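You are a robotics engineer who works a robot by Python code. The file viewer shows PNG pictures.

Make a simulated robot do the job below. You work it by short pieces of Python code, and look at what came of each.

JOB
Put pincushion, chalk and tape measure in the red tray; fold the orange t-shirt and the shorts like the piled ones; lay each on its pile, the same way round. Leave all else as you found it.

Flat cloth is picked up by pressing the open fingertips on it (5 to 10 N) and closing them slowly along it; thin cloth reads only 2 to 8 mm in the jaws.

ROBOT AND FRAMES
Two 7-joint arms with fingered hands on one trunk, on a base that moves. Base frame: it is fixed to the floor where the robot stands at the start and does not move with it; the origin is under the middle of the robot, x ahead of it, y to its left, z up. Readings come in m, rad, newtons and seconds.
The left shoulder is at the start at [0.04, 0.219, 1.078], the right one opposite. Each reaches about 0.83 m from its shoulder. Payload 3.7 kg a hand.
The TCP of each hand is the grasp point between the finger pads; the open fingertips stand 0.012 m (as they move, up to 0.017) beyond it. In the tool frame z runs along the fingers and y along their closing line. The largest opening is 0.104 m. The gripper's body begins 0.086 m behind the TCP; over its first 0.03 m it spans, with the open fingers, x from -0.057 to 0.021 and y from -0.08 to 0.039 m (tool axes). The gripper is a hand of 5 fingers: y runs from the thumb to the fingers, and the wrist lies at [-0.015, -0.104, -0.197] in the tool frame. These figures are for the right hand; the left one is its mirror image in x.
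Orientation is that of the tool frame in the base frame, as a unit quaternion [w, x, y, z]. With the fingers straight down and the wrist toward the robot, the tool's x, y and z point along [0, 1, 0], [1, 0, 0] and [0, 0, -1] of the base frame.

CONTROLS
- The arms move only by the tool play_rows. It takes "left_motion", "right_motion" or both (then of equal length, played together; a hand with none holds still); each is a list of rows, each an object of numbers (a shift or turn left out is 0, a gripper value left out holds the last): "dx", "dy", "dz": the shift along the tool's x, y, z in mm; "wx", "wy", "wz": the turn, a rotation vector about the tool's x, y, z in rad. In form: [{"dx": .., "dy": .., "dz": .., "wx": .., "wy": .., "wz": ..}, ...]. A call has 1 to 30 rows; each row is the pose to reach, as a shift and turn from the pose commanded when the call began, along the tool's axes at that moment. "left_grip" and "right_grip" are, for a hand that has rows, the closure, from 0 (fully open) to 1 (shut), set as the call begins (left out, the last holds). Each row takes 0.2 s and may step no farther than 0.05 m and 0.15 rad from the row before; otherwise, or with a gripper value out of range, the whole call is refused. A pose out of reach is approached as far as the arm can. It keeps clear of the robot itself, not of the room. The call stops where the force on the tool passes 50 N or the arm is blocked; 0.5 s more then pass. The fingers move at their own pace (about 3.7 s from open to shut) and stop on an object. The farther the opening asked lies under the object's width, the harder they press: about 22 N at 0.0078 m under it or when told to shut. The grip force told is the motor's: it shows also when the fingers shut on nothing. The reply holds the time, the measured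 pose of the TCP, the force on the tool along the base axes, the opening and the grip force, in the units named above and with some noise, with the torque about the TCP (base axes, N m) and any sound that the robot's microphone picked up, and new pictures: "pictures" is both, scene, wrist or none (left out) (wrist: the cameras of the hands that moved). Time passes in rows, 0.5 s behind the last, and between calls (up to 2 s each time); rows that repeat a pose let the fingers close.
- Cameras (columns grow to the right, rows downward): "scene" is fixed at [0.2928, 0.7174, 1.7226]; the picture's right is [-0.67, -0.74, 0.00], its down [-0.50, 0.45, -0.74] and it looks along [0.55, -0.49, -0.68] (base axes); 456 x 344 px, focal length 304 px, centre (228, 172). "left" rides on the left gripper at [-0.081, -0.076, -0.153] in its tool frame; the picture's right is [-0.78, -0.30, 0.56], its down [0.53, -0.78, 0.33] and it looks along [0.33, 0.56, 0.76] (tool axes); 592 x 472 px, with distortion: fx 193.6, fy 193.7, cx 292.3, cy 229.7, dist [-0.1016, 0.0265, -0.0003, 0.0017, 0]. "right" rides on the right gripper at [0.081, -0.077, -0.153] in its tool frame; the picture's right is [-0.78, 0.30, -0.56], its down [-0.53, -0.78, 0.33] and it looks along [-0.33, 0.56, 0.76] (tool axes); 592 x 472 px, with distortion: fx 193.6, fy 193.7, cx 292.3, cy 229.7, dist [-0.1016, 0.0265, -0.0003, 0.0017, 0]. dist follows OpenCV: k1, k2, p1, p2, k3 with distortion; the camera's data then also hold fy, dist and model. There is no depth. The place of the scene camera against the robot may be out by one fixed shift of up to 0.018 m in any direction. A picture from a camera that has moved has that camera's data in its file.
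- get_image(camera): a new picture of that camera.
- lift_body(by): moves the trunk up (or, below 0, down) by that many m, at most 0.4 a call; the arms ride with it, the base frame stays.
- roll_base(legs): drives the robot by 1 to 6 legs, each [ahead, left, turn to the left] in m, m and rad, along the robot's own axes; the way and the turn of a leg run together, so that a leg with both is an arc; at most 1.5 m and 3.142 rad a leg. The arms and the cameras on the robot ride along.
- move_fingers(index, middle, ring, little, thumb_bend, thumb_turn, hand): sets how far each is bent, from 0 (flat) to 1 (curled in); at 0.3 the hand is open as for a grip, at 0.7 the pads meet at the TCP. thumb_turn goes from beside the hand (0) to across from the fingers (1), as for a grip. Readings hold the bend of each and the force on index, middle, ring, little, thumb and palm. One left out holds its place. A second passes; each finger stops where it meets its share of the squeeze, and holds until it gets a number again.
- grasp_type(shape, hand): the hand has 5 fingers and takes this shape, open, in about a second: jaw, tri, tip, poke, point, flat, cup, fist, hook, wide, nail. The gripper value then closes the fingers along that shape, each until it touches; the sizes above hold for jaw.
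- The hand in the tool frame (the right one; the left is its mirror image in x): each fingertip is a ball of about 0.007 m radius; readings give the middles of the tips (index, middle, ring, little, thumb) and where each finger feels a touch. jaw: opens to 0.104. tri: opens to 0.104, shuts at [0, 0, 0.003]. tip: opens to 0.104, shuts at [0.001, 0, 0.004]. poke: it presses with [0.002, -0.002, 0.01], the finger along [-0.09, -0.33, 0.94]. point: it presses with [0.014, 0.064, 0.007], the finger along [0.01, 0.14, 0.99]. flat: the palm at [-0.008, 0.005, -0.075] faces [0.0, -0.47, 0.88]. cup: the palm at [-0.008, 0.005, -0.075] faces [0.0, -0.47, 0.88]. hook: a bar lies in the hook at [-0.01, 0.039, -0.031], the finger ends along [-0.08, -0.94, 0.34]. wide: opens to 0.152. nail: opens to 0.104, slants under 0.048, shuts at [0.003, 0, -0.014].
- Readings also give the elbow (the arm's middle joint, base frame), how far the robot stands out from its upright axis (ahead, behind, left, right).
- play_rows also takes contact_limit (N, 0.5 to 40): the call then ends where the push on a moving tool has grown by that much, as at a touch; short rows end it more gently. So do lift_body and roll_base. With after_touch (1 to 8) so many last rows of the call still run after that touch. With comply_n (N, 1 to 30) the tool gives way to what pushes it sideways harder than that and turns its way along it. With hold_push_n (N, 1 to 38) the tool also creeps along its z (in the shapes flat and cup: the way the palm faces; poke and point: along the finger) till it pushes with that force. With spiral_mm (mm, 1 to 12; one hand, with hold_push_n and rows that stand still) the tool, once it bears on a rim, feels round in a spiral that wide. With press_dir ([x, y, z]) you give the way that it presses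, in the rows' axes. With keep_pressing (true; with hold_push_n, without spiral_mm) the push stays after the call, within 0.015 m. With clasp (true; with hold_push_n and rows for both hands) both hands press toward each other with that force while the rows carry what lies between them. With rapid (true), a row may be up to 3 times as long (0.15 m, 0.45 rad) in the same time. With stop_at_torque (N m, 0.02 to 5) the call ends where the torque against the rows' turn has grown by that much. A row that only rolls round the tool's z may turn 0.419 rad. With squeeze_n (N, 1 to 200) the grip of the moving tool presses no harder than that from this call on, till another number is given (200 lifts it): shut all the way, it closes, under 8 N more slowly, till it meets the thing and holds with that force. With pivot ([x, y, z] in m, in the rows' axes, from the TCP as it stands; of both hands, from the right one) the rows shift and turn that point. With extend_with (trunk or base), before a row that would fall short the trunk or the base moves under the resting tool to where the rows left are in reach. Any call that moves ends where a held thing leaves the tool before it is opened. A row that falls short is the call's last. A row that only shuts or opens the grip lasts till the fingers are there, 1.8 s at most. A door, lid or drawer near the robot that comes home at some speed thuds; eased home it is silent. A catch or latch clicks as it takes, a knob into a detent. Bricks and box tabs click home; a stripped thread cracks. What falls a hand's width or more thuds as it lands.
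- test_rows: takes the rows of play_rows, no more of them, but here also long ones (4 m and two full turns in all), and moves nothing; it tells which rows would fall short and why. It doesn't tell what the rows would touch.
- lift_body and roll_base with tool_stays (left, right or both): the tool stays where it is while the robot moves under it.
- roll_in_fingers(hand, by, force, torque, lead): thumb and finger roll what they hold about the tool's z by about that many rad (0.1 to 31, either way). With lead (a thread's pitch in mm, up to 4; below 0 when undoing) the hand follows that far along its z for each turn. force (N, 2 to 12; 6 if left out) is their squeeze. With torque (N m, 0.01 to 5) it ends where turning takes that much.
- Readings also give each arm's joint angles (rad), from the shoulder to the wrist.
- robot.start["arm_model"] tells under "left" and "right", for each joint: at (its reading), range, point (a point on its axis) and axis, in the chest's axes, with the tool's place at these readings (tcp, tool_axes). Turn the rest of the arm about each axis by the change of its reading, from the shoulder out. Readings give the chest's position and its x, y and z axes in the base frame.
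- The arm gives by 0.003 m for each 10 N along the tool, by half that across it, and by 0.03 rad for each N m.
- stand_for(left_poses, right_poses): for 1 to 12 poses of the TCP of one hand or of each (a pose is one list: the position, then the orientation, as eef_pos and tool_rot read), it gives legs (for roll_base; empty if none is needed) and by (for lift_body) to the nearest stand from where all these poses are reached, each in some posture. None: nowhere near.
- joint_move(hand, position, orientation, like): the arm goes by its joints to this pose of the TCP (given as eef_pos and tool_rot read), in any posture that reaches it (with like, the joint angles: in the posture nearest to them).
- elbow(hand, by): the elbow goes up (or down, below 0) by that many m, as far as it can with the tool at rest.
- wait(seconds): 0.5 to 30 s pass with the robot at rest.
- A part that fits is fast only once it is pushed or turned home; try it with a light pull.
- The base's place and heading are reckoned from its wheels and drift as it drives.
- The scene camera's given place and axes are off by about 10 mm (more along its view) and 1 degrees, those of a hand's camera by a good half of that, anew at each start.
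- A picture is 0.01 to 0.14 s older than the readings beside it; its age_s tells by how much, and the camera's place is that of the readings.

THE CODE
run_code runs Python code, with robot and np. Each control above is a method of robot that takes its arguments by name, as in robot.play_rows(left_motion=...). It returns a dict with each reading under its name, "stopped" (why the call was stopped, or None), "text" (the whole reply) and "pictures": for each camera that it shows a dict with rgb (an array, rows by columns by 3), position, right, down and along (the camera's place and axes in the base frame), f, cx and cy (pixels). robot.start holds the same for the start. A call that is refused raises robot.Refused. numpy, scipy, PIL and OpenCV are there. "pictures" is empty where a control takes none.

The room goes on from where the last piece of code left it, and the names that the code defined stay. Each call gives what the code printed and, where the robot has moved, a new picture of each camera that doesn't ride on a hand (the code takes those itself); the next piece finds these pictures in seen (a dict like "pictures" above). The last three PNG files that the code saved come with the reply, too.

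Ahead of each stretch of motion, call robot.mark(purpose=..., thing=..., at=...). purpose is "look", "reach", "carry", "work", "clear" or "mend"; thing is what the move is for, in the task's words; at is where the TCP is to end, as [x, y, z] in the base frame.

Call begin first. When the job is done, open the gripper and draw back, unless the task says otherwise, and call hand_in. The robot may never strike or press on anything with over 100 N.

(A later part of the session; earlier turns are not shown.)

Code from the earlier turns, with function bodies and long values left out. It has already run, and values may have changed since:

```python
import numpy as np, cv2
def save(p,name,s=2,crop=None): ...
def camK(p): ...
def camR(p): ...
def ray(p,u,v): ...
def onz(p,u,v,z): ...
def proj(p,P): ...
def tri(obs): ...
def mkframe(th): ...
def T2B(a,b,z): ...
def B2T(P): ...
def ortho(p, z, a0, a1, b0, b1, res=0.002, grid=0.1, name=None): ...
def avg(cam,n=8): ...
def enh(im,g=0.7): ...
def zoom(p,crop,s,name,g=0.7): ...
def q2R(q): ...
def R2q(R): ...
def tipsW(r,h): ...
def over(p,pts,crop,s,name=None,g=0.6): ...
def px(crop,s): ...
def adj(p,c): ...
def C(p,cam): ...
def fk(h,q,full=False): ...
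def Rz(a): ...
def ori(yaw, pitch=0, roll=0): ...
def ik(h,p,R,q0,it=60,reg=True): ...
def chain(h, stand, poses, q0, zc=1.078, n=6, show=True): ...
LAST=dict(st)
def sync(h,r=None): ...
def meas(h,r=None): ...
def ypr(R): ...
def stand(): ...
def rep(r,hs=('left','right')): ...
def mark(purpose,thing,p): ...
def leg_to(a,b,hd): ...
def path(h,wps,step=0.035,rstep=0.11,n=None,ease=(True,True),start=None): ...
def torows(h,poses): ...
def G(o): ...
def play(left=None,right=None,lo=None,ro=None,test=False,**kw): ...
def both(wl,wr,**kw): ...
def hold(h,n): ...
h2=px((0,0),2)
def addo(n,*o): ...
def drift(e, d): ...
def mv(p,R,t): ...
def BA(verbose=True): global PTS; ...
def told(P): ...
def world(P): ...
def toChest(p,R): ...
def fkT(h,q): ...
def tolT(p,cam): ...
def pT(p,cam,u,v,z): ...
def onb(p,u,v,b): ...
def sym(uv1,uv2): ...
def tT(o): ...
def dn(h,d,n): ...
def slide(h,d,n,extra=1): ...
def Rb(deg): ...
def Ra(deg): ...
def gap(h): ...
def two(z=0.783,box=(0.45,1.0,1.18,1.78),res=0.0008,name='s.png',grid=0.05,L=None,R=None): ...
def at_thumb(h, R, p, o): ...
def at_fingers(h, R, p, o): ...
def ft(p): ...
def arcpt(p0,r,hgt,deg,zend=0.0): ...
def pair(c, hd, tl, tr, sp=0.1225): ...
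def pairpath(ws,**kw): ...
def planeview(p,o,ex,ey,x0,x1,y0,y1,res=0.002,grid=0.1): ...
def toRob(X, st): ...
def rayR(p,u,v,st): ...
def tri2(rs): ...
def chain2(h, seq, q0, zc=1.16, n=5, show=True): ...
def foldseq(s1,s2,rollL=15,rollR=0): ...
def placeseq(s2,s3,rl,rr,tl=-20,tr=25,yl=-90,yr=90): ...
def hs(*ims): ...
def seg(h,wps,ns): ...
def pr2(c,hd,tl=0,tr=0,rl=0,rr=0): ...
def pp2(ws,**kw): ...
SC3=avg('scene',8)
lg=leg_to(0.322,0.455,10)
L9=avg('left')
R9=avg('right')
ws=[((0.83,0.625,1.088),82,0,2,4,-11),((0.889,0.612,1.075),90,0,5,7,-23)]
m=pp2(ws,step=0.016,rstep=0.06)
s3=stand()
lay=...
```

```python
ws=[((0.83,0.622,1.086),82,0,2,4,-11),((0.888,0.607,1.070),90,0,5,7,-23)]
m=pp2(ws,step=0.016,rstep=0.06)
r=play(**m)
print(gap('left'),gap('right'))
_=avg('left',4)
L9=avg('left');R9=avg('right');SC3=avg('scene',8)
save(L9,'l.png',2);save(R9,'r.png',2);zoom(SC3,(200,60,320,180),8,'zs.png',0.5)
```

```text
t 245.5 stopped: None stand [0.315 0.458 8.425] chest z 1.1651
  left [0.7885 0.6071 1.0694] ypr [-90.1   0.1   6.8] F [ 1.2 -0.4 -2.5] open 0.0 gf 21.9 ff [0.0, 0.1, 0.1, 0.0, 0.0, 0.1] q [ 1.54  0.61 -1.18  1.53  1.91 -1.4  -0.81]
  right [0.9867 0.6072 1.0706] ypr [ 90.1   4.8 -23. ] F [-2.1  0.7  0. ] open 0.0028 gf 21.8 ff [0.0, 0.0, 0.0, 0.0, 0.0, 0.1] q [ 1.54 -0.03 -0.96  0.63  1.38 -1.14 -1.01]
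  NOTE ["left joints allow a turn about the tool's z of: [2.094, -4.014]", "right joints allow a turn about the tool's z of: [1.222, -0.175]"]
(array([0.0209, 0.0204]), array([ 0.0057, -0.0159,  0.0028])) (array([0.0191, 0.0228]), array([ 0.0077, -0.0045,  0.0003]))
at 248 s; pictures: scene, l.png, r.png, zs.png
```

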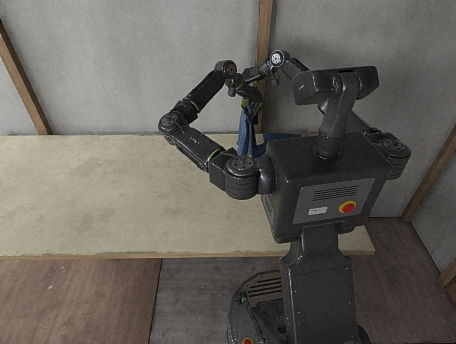

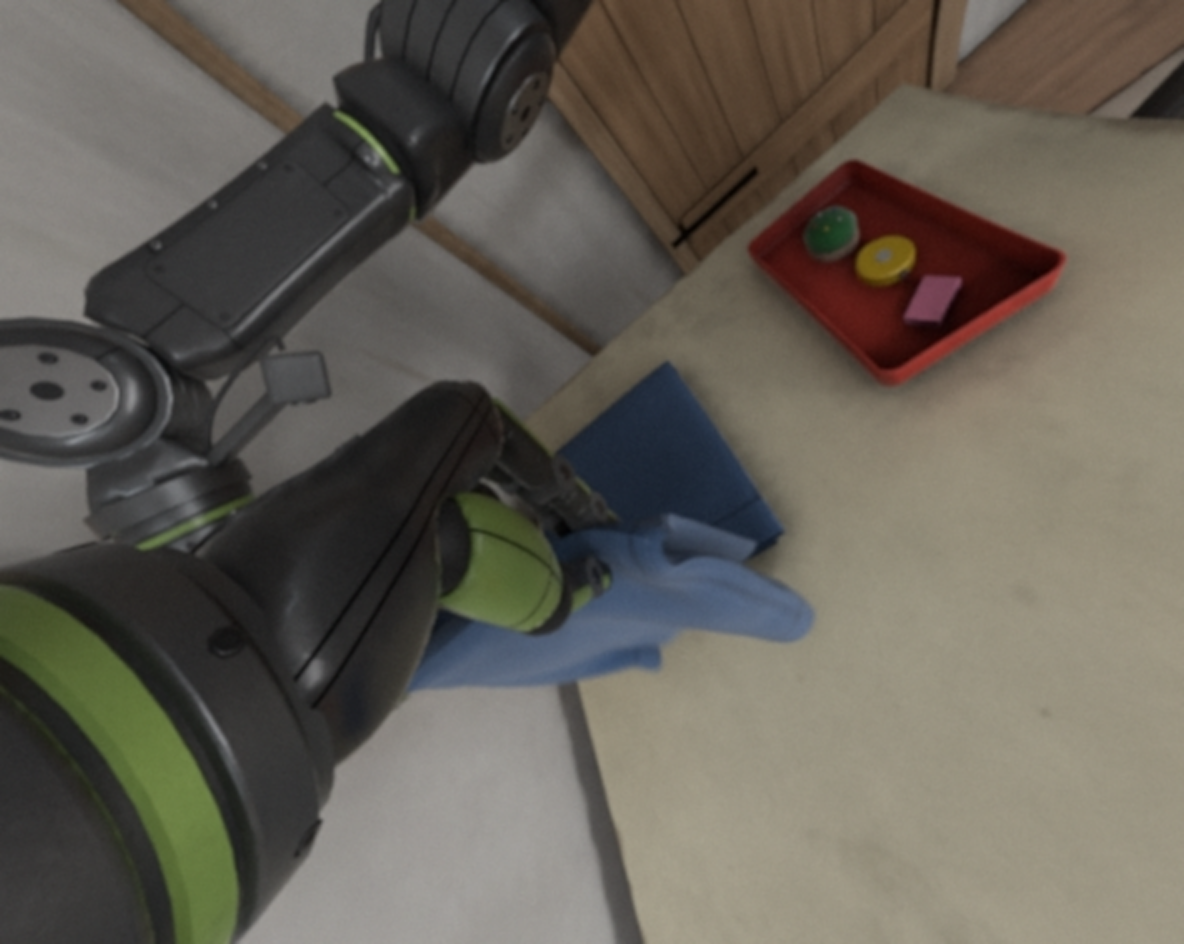

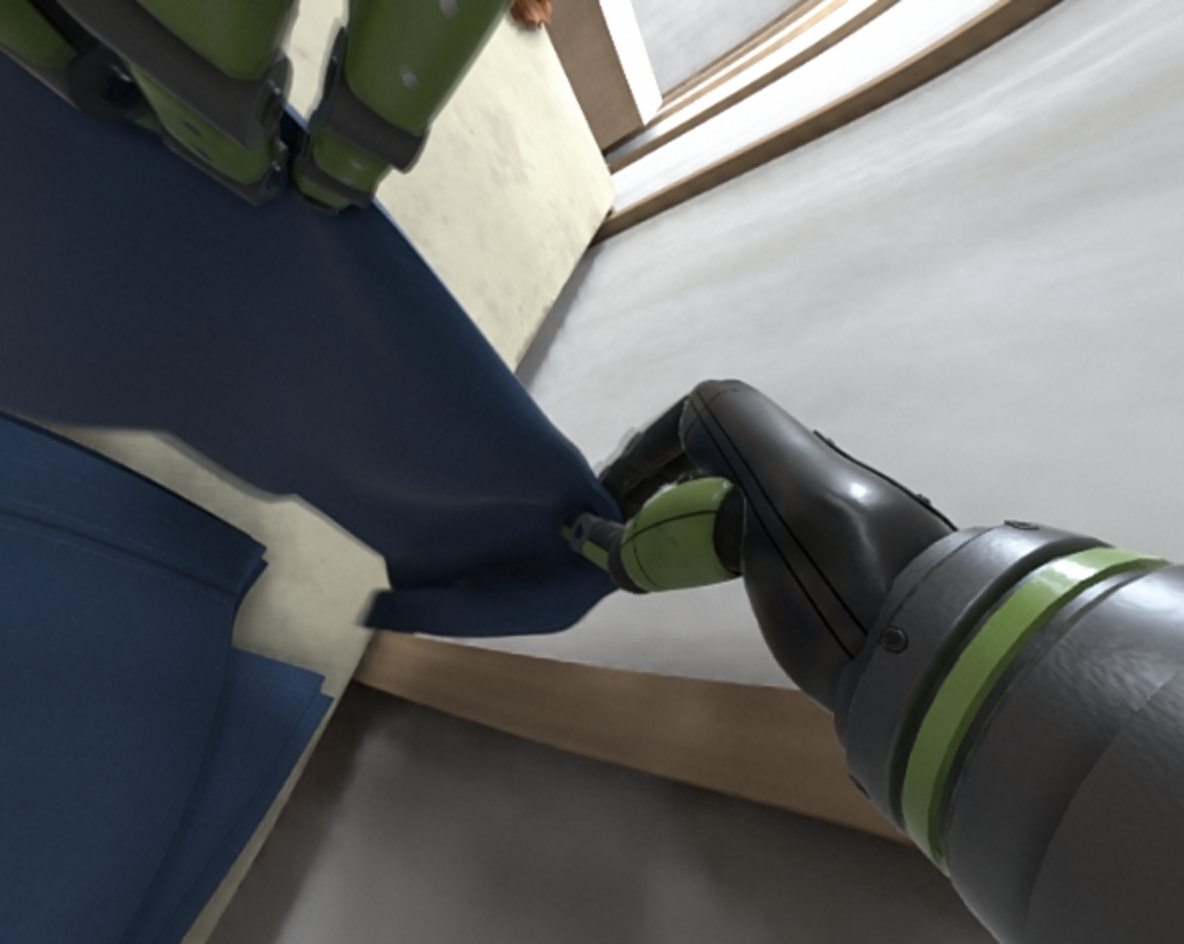

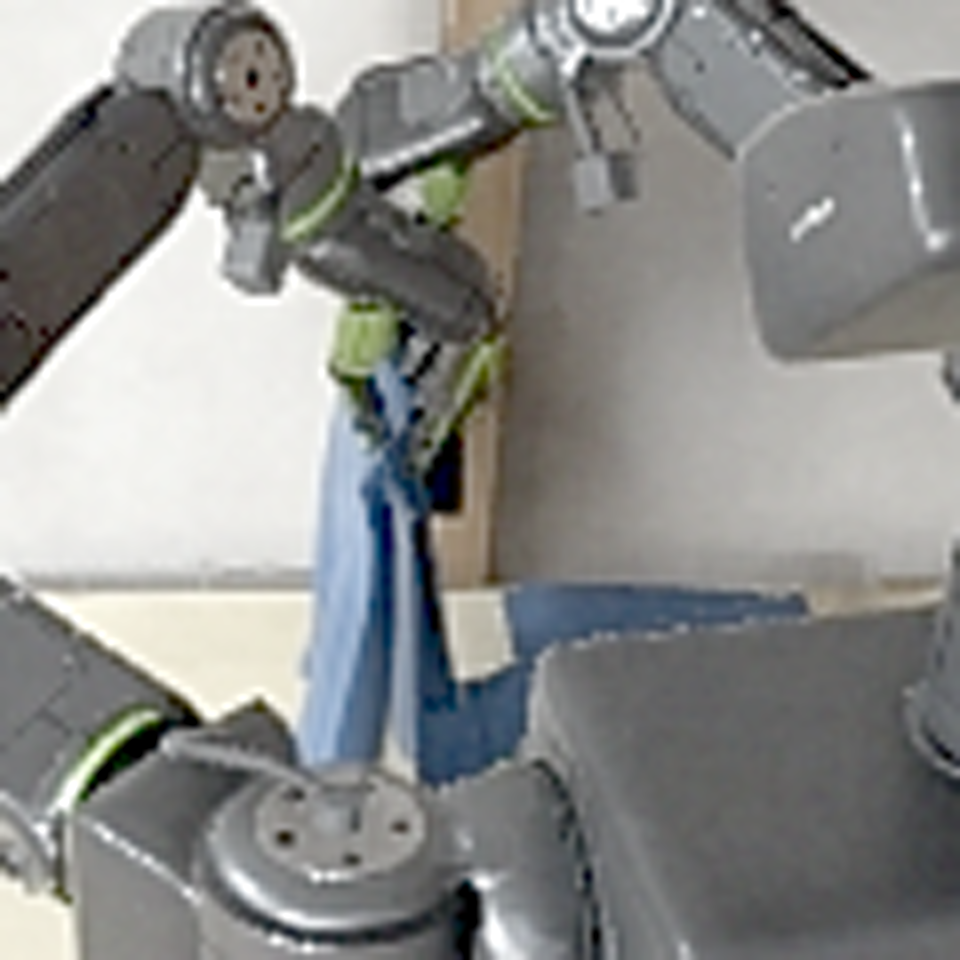

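```python
print('waist near',[pT(L9,'left',*h2(808,622),z).round(3) for z in (0.815,0.83)])
print('waist far',[pT(L9,'left',*h2(660,660),z).round(3) for z in (0.815,0.83)])
print('hem inner',[pT(L9,'left',*h2(752,547),z).round(3) for z in (0.88,0.895)])
print('hem outer',[pT(R9,'right',*h2(368,625),z).round(3) for z in (0.87,0.89)],[pT(R9,'right',*h2(385,560),z).round(3) for z in (0.87,0.89)],[pT(R9,'right',*h2(295,497),z).round(3) for z in (0.87,0.89)],[pT(R9,'right',*h2(160,432),z).round(3) for z in (0.87,0.89)])
print('pile corners',pT(L9,'left',*h2(668,363),0.8).round(3),pT(L9,'left',*h2(782,528),0.8).round(3),pT(R9,'right',*h2(266,548),0.8).round(3),pT(R9,'right',*h2(325,678),0.797).round(3))
lay=[((0.888,0.603,1.02),90,-4,8,7,-23),((0.888,0.575,0.98),90,-8,11,7,-23),((0.888,0.51,0.935),90,-12,15,8,-23),((0.888,0.42,0.88),90,-16,19,9,-23),((0.888,0.335,0.828),90,-20,22,10,-23)]
m=pp2(lay,step=0.017,rstep=0.06);print(len(m['left']))
t=play(**m,test=True)
```

```text
waist near [array([0.771, 0.664, 0.815]), array([0.768, 0.665, 0.83 ])]
waist far [array([0.923, 0.642, 0.815]), array([0.915, 0.643, 0.83 ])]
hem inner [array([0.767, 0.6  , 0.88 ]), array([0.764, 0.603, 0.895])]
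hem outer [array([1.014, 0.553, 0.87 ]), array([1.003, 0.551, 0.89 ])] [array([1.001, 0.6  , 0.87 ]), array([0.991, 0.595, 0.89 ])] [array([0.919, 0.605, 0.87 ]), array([0.914, 0.6  , 0.89 ])] [array([0.841, 0.596, 0.87 ]), array([0.841, 0.591, 0.89 ])]
pile corners [0.755 0.315 0.8  ] [0.749 0.578 0.8  ] [0.94  0.579 0.8  ] [1.04  0.51  0.797]
25
TEST every row is in reach
left fingertips at the last pose, as now bent (base frame): [[0.807, -0.274, 0.823], [0.817, -0.288, 0.824], [0.83, -0.3, 0.831], [0.834, -0.311, 0.845], [0.826, -0.271, 0.832]]
right fingertips at the last pose, as now bent (base frame): [[0.968, -0.401, 0.829], [0.967, -0.415, 0.831], [0.975, -0.429, 0.839], [0.978, -0.439, 0.855], [0.951, -0.408, 0.823]]
at 248 s; pictures: scene
```

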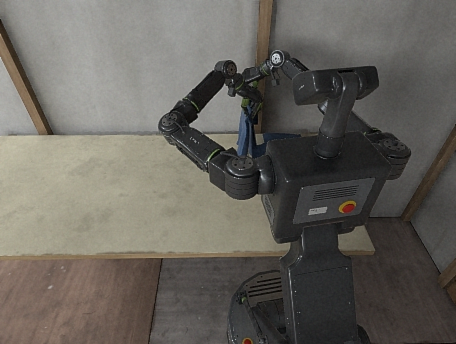

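```python
lay=[((0.886,0.575,1.052),90,-2,7,7,-23),((0.885,0.555,1.012),90,-5,9,7,-23),((0.885,0.53,0.975),90,-8,12,7,-23),((0.886,0.47,0.925),90,-12,15,8,-23),((0.887,0.40,0.872),90,-16,19,9,-23),((0.888,0.340,0.830),90,-20,22,10,-23)]
m=pp2(lay,step=0.016,rstep=0.06);print(len(m['left']))
t=play(**m,test=True)
if t['text'].startswith('every row'):
    r=play(**m)
    print(gap('left'),gap('right'))
    L9=avg('left');R9=avg('right')
    save(L9,'l.png',2);save(R9,'r.png',2)
    two(0.815,(0.66,1.10,0.22,0.68),0.00075)
```

```text
25
TEST every row is in reach
left fingertips at the last pose, as now bent (base frame): [[0.81, -0.27, 0.825], [0.82, -0.284, 0.826], [0.833, -0.297, 0.833], [0.838, -0.307, 0.847], [0.829, -0.268, 0.834]]
right fingertips at the last pose, as now bent (base frame): [[0.972, -0.397, 0.831], [0.971, -0.412, 0.833], [0.978, -0.425, 0.841], [0.981, -0.435, 0.857], [0.954, -0.404, 0.825]]
t 253.7 stopped: None stand [0.315 0.458 8.425] chest z 1.1618
  left [0.7891 0.3399 0.8302] ypr [-89.8 -20.   10.1] F [1.4 1.6 0.1] open 0.0 gf 22.1 ff [0.1, 0.0, 0.1, 0.1, 0.0, 0.1] q [ 1.33 -0.25 -1.62  1.01  1.36 -1.12 -0.52]
  right [0.9862 0.3396 0.831 ] ypr [ 89.8  22.5 -23. ] F [-2.1  2.4  3.8] open 0.0006 gf 22.0 ff [0.0, 0.0, 0.1, 0.0, 0.0, 0.0] q [ 0.88  0.52 -0.62  0.82  1.85 -1.07 -1.78]
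  NOTE ["left joints allow a turn about the tool's z of: [0.349, -1.396]", "right joints allow a turn about the tool's z of: [0.698, -0.524]"]
(array([0.0209, 0.0204]), array([ 0.0057, -0.0159,  0.0028])) (array([0.0201, 0.0208]), array([ 0.0077, -0.0045,  0.0003]))
at 254 s; pictures: scene, l.png, r.png, s.png
```

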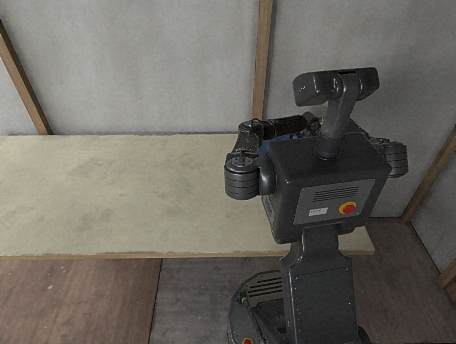

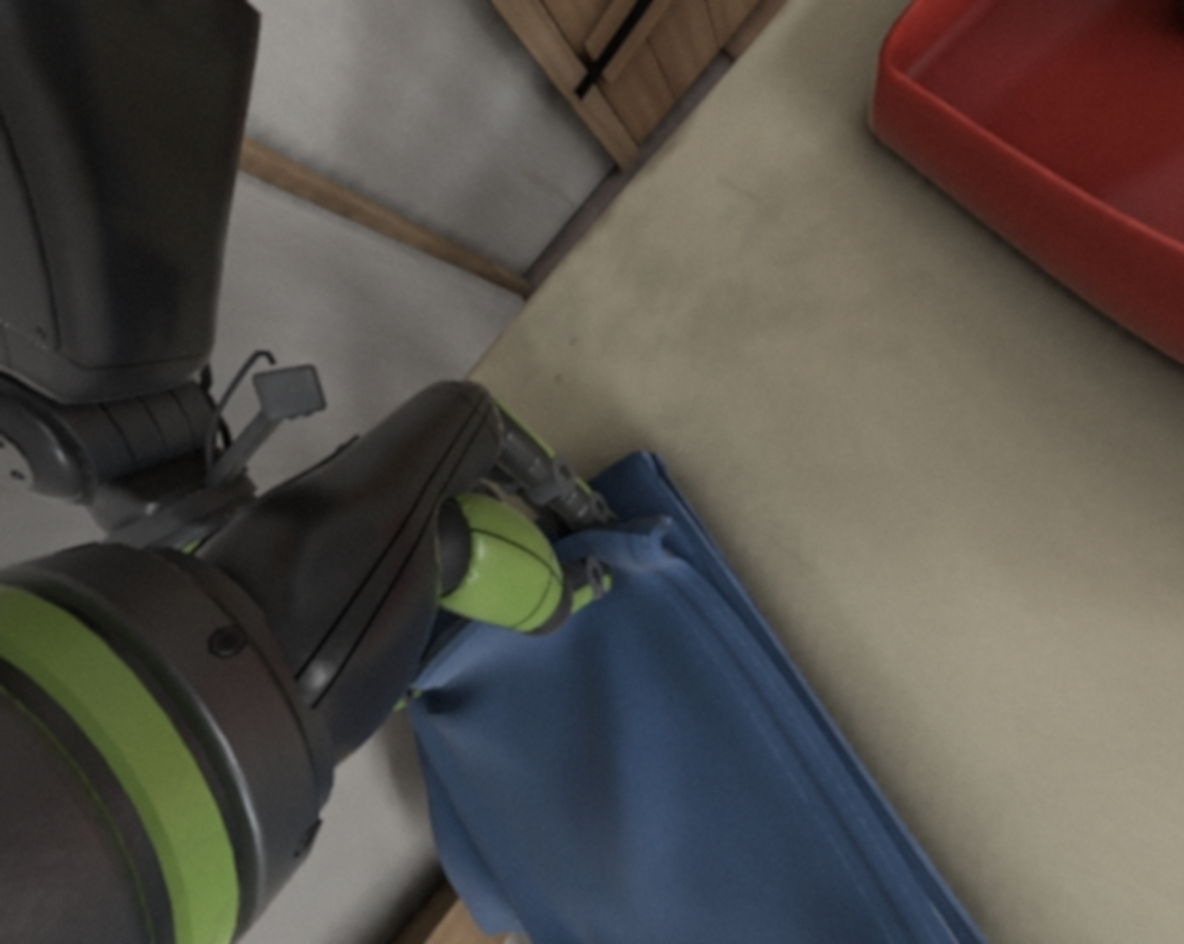

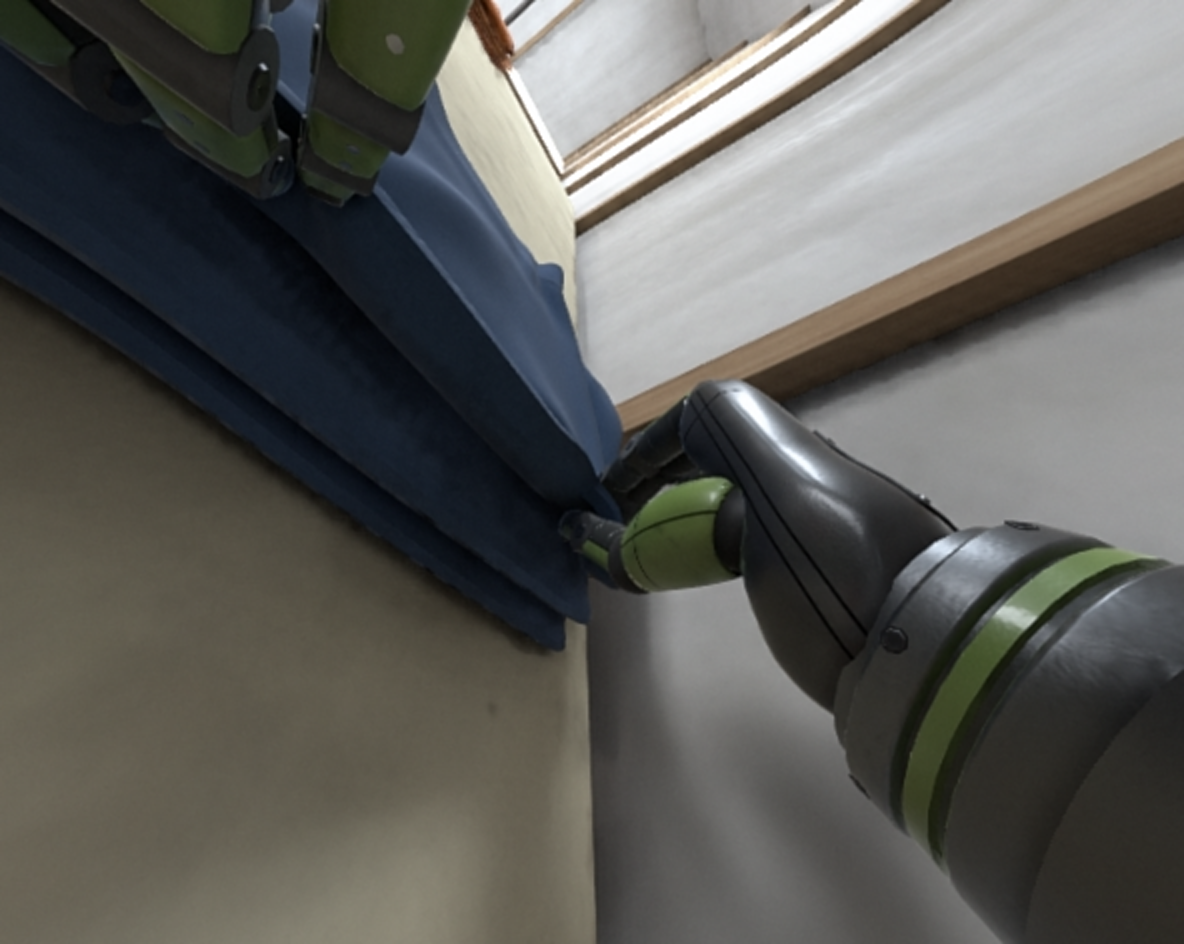

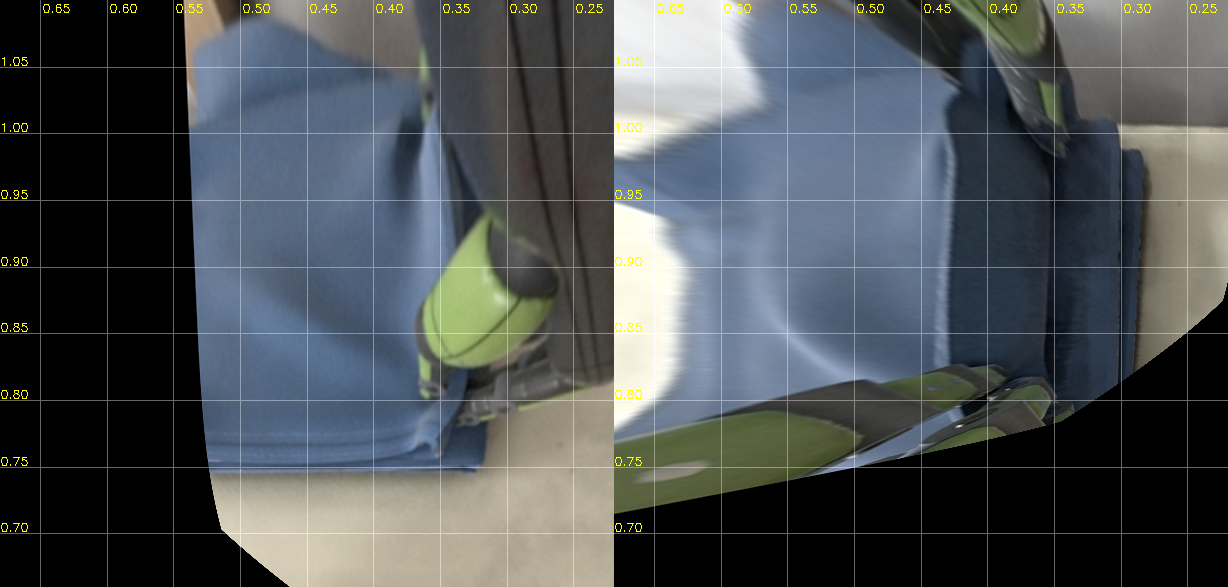

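```python
w0=((0.888,0.331,0.831),90,-20,22,10,-23)
ml=path('left',[pr2(*w0)[0]],n=4,ease=(False,False));mr=path('right',[pr2(*w0)[1]],n=4,ease=(False,False))
ws=[((0.887,0.319,0.847),90,-17,19,10,-23),((0.882,0.314,0.885),90,-10,12,9,-22),((0.855,0.33,0.96),90,0,0,5,-15)]
n2=9
ml+=path('left',[pr2(*w)[0] for w in ws],n=n2,start=ml[-1],step=0.02);mr+=path('right',[pr2(*w)[1] for w in ws],n=n2,start=mr[-1],step=0.02)
t=play(left=ml,right=mr,test=True)
if t['text'].startswith('every row'):
    mark('clear','shorts',ml[-1][0])
    r=play(left=ml,right=mr,lo=0.03,ro=0.03)
    L9=avg('left');R9=avg('right')
    save(L9,'l.png',2);save(R9,'r.png',2)
    two(0.815,(0.66,1.10,0.22,0.68),0.00075)
```

```text
TEST every row is in reach
left fingertips at the last pose, as now bent (base frame): [[0.777, -0.257, 0.955], [0.788, -0.27, 0.956], [0.803, -0.281, 0.961], [0.812, -0.289, 0.976], [0.798, -0.253, 0.957]]
right fingertips at the last pose, as now bent (base frame): [[0.94, -0.383, 0.955], [0.941, -0.397, 0.96], [0.95, -0.409, 0.967], [0.959, -0.415, 0.983], [0.921, -0.391, 0.957]]
t 257.5 stopped: None stand [0.315 0.458 8.425] chest z 1.1614
  left [0.7556 0.3304 0.9599] ypr [-90.1  -0.2   5.3] F [ 0.4 -0.  -0.3] open 0.0306 gf 0.1 ff [0.0, 0.0, 0.0, 0.1, 0.0, 0.1] q [ 1.48 -0.   -1.47  1.4   1.61 -1.02 -0.39]
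  right [0.9532 0.3301 0.9597] ypr [ 89.8   0.3 -15. ] F [0.1 1.  0.7] open 0.0288 gf 0.1 ff [0.0, 0.1, 0.1, 0.0, 0.0, 0.1] q [ 1.2   0.65 -0.88  1.18  1.56 -1.33 -1.14]
  NOTE ["left joints allow a turn about the tool's z of: [0.873, -2.094]", "right joints allow a turn about the tool's z of: [1.745, -1.047]"]
at 258 s; pictures: scene, l.png, r.png, s.png
```

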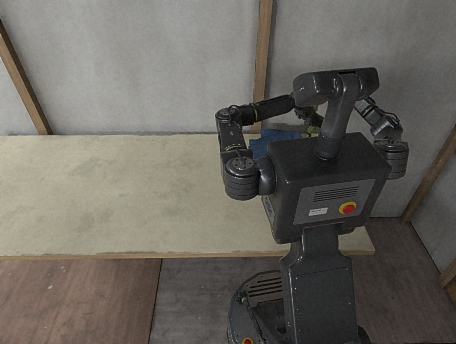

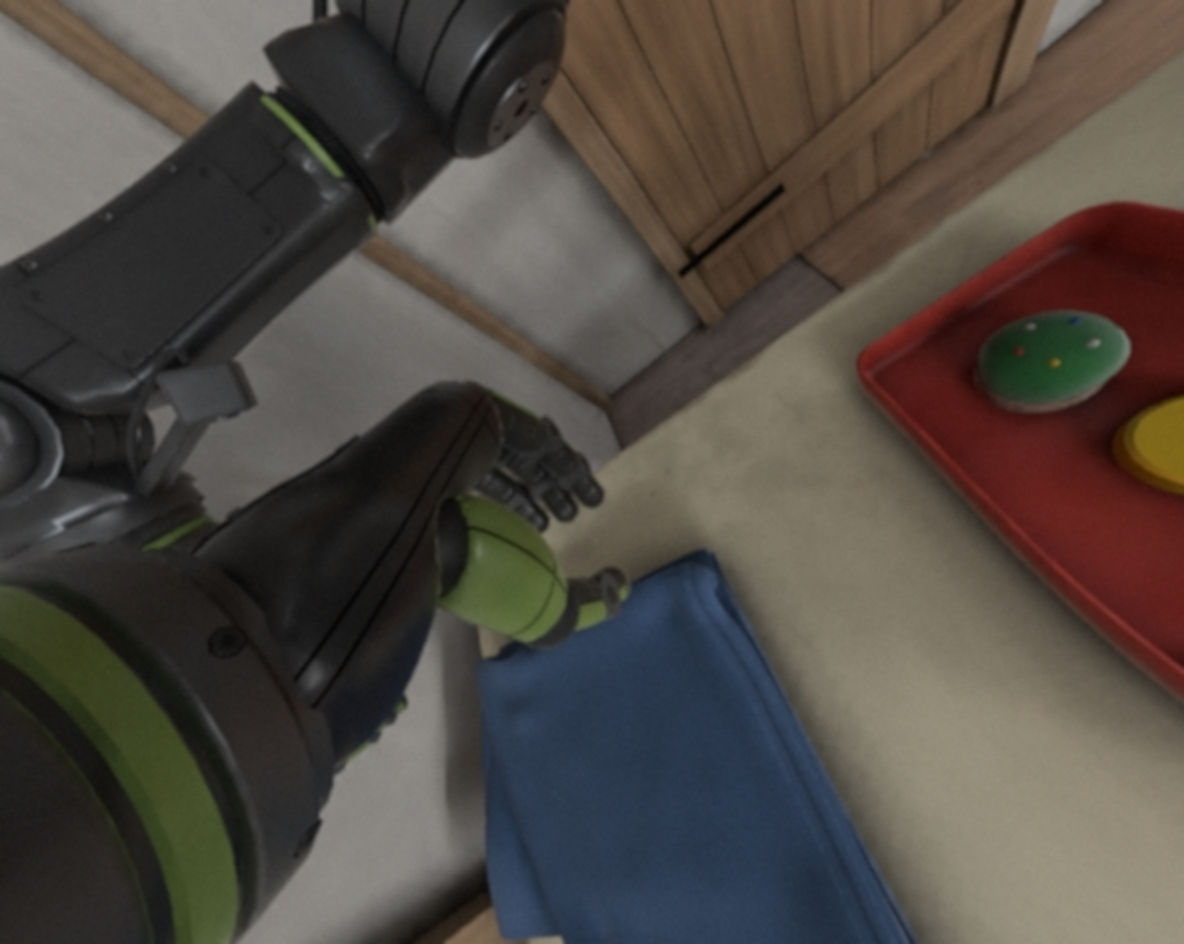

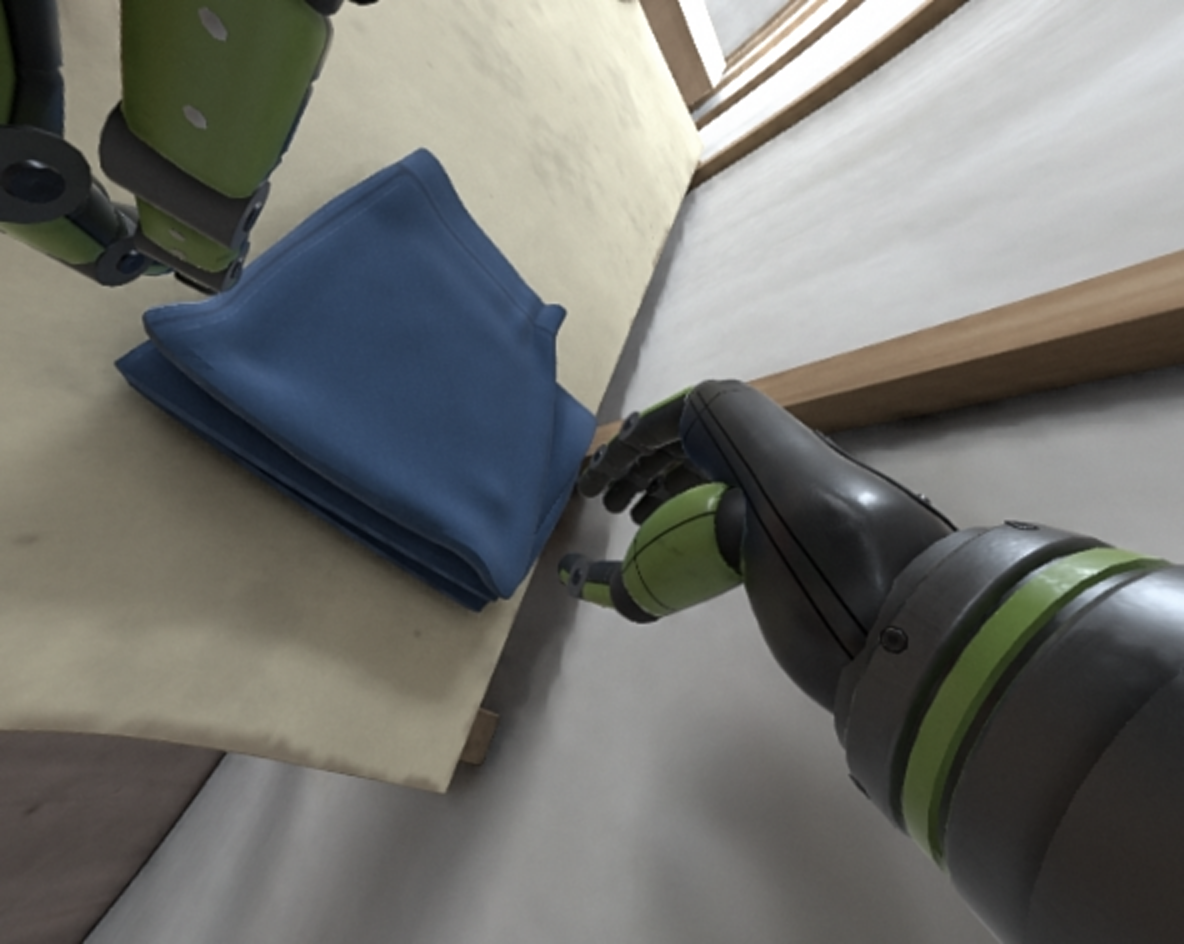

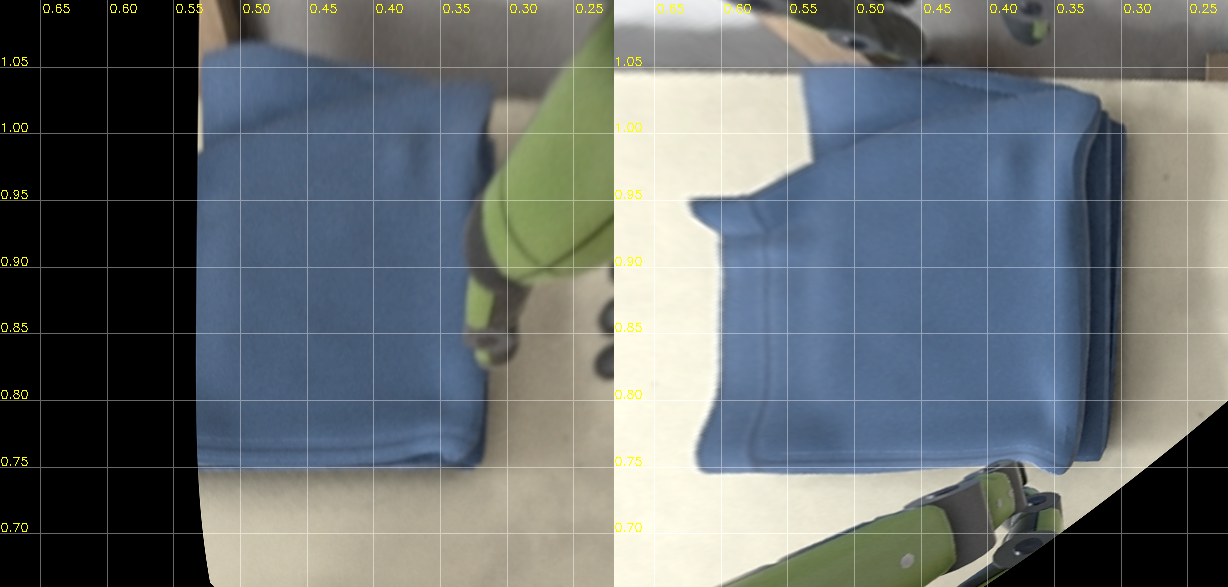

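```python
m=both([((0.69,0.47,1.02),ori(-68,3,2)),((0.64,0.62,1.05),ori(-45,5,0))],[((0.80,0.29,1.02),ori(72,3,-7)),((0.66,0.27,1.05),ori(50,5,0))],step=0.03,rstep=0.09)
print(len(m['left']))
t=play(**m,test=True)
if t['text'].startswith('every row'):
    mark('clear','shorts',m['left'][-1][0])
    r=play(**m,lo=0.104,ro=0.104)
    L9=avg('left');R9=avg('right')
    save(L9,'l.png',2);save(R9,'r.png',2)
    two(0.815,(0.40,1.10,0.18,0.70),0.00085)
```

```text
13
TEST every row is in reach
left fingertips at the last pose, as now bent (base frame): [[0.885, 0.01, 1.048], [0.902, 0.011, 1.048], [0.918, 0.011, 1.052], [0.933, 0.012, 1.065], [0.889, 0.056, 1.045]]
right fingertips at the last pose, as now bent (base frame): [[0.692, -0.231, 1.048], [0.694, -0.248, 1.048], [0.696, -0.265, 1.052], [0.699, -0.28, 1.064], [0.648, -0.243, 1.045]]
t 261.4 stopped: None stand [0.315 0.458 8.425] chest z 1.1616
  left [0.6397 0.62   1.0495] ypr [-44.9   4.9  -0.1] F [-0.1 -0.2  0. ] open 0.1028 gf 0.1 ff [0.1, 0.0, 0.0, 0.0, 0.0, 0.1] q [ 1.63  1.11 -1.3   2.41  1.53 -1.09  0.45]
  right [0.6597 0.2694 1.05  ] ypr [50.   5.2 -0. ] F [-0.2  0.9  0.4] open 0.101 gf 0.0 ff [0.0, 0.1, 0.0, 0.0, 0.1, 0.1] q [ 0.95  1.68 -0.62  2.49  1.76 -0.99  0.16]
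  NOTE ["left joints allow a turn about the tool's z of: [3.665, -0.349]", "right joints allow a turn about the tool's z of: [0.0, -3.665]"]
at 261 s; pictures: scene, l.png, r.png, s.png
```

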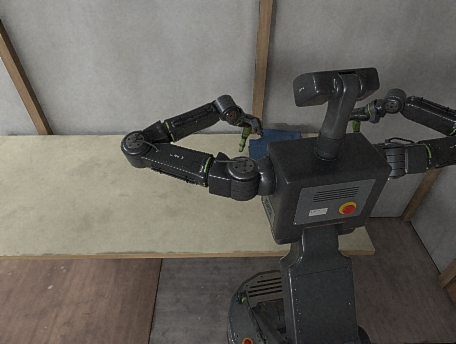

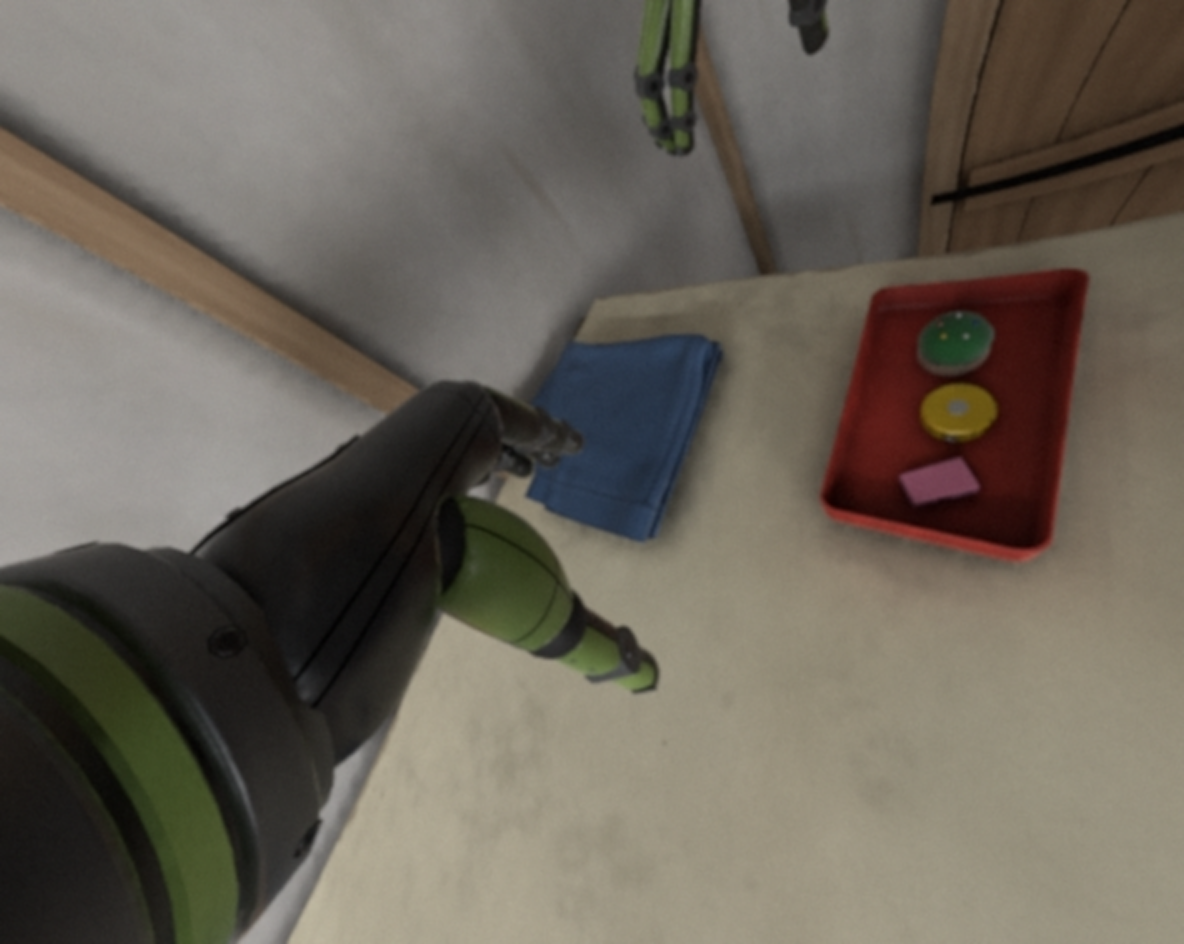

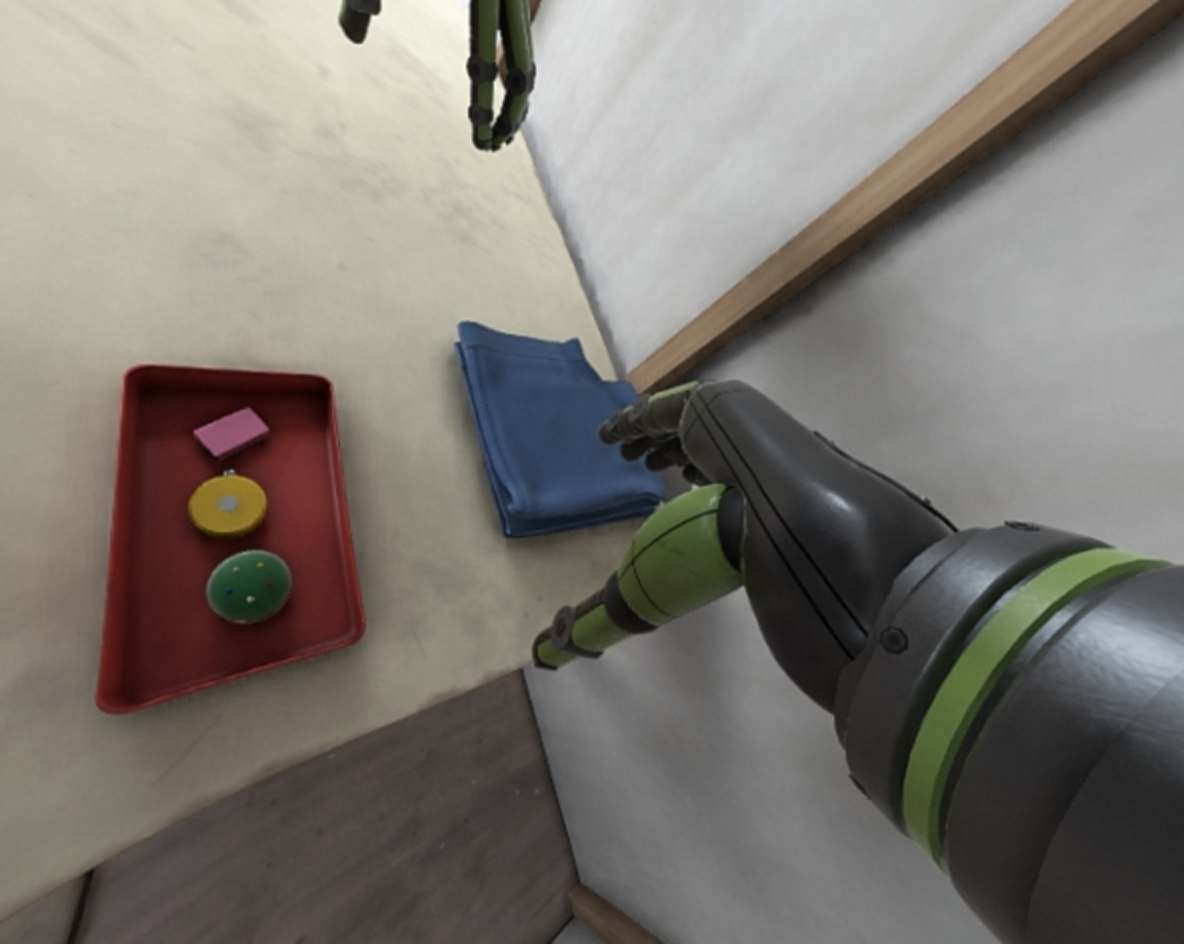

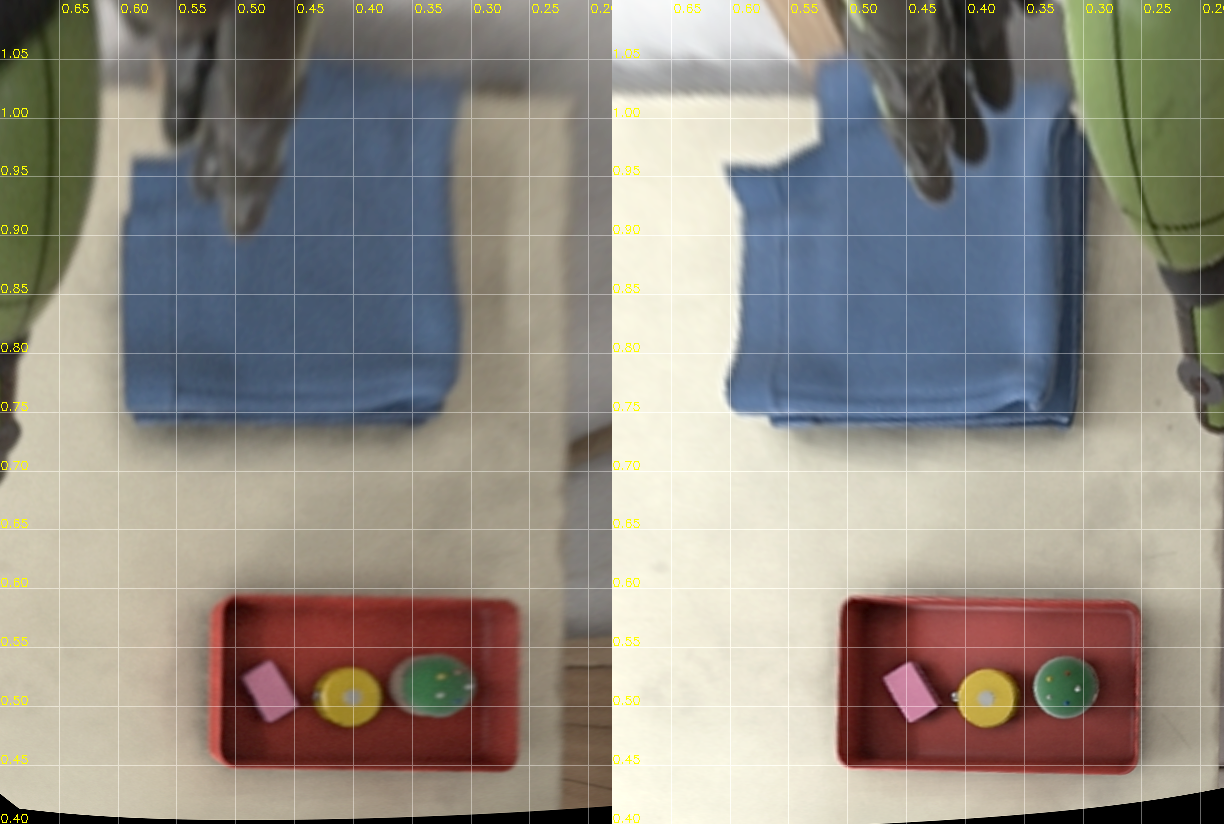

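Request:
hand_in()

```text
Handed in.
```

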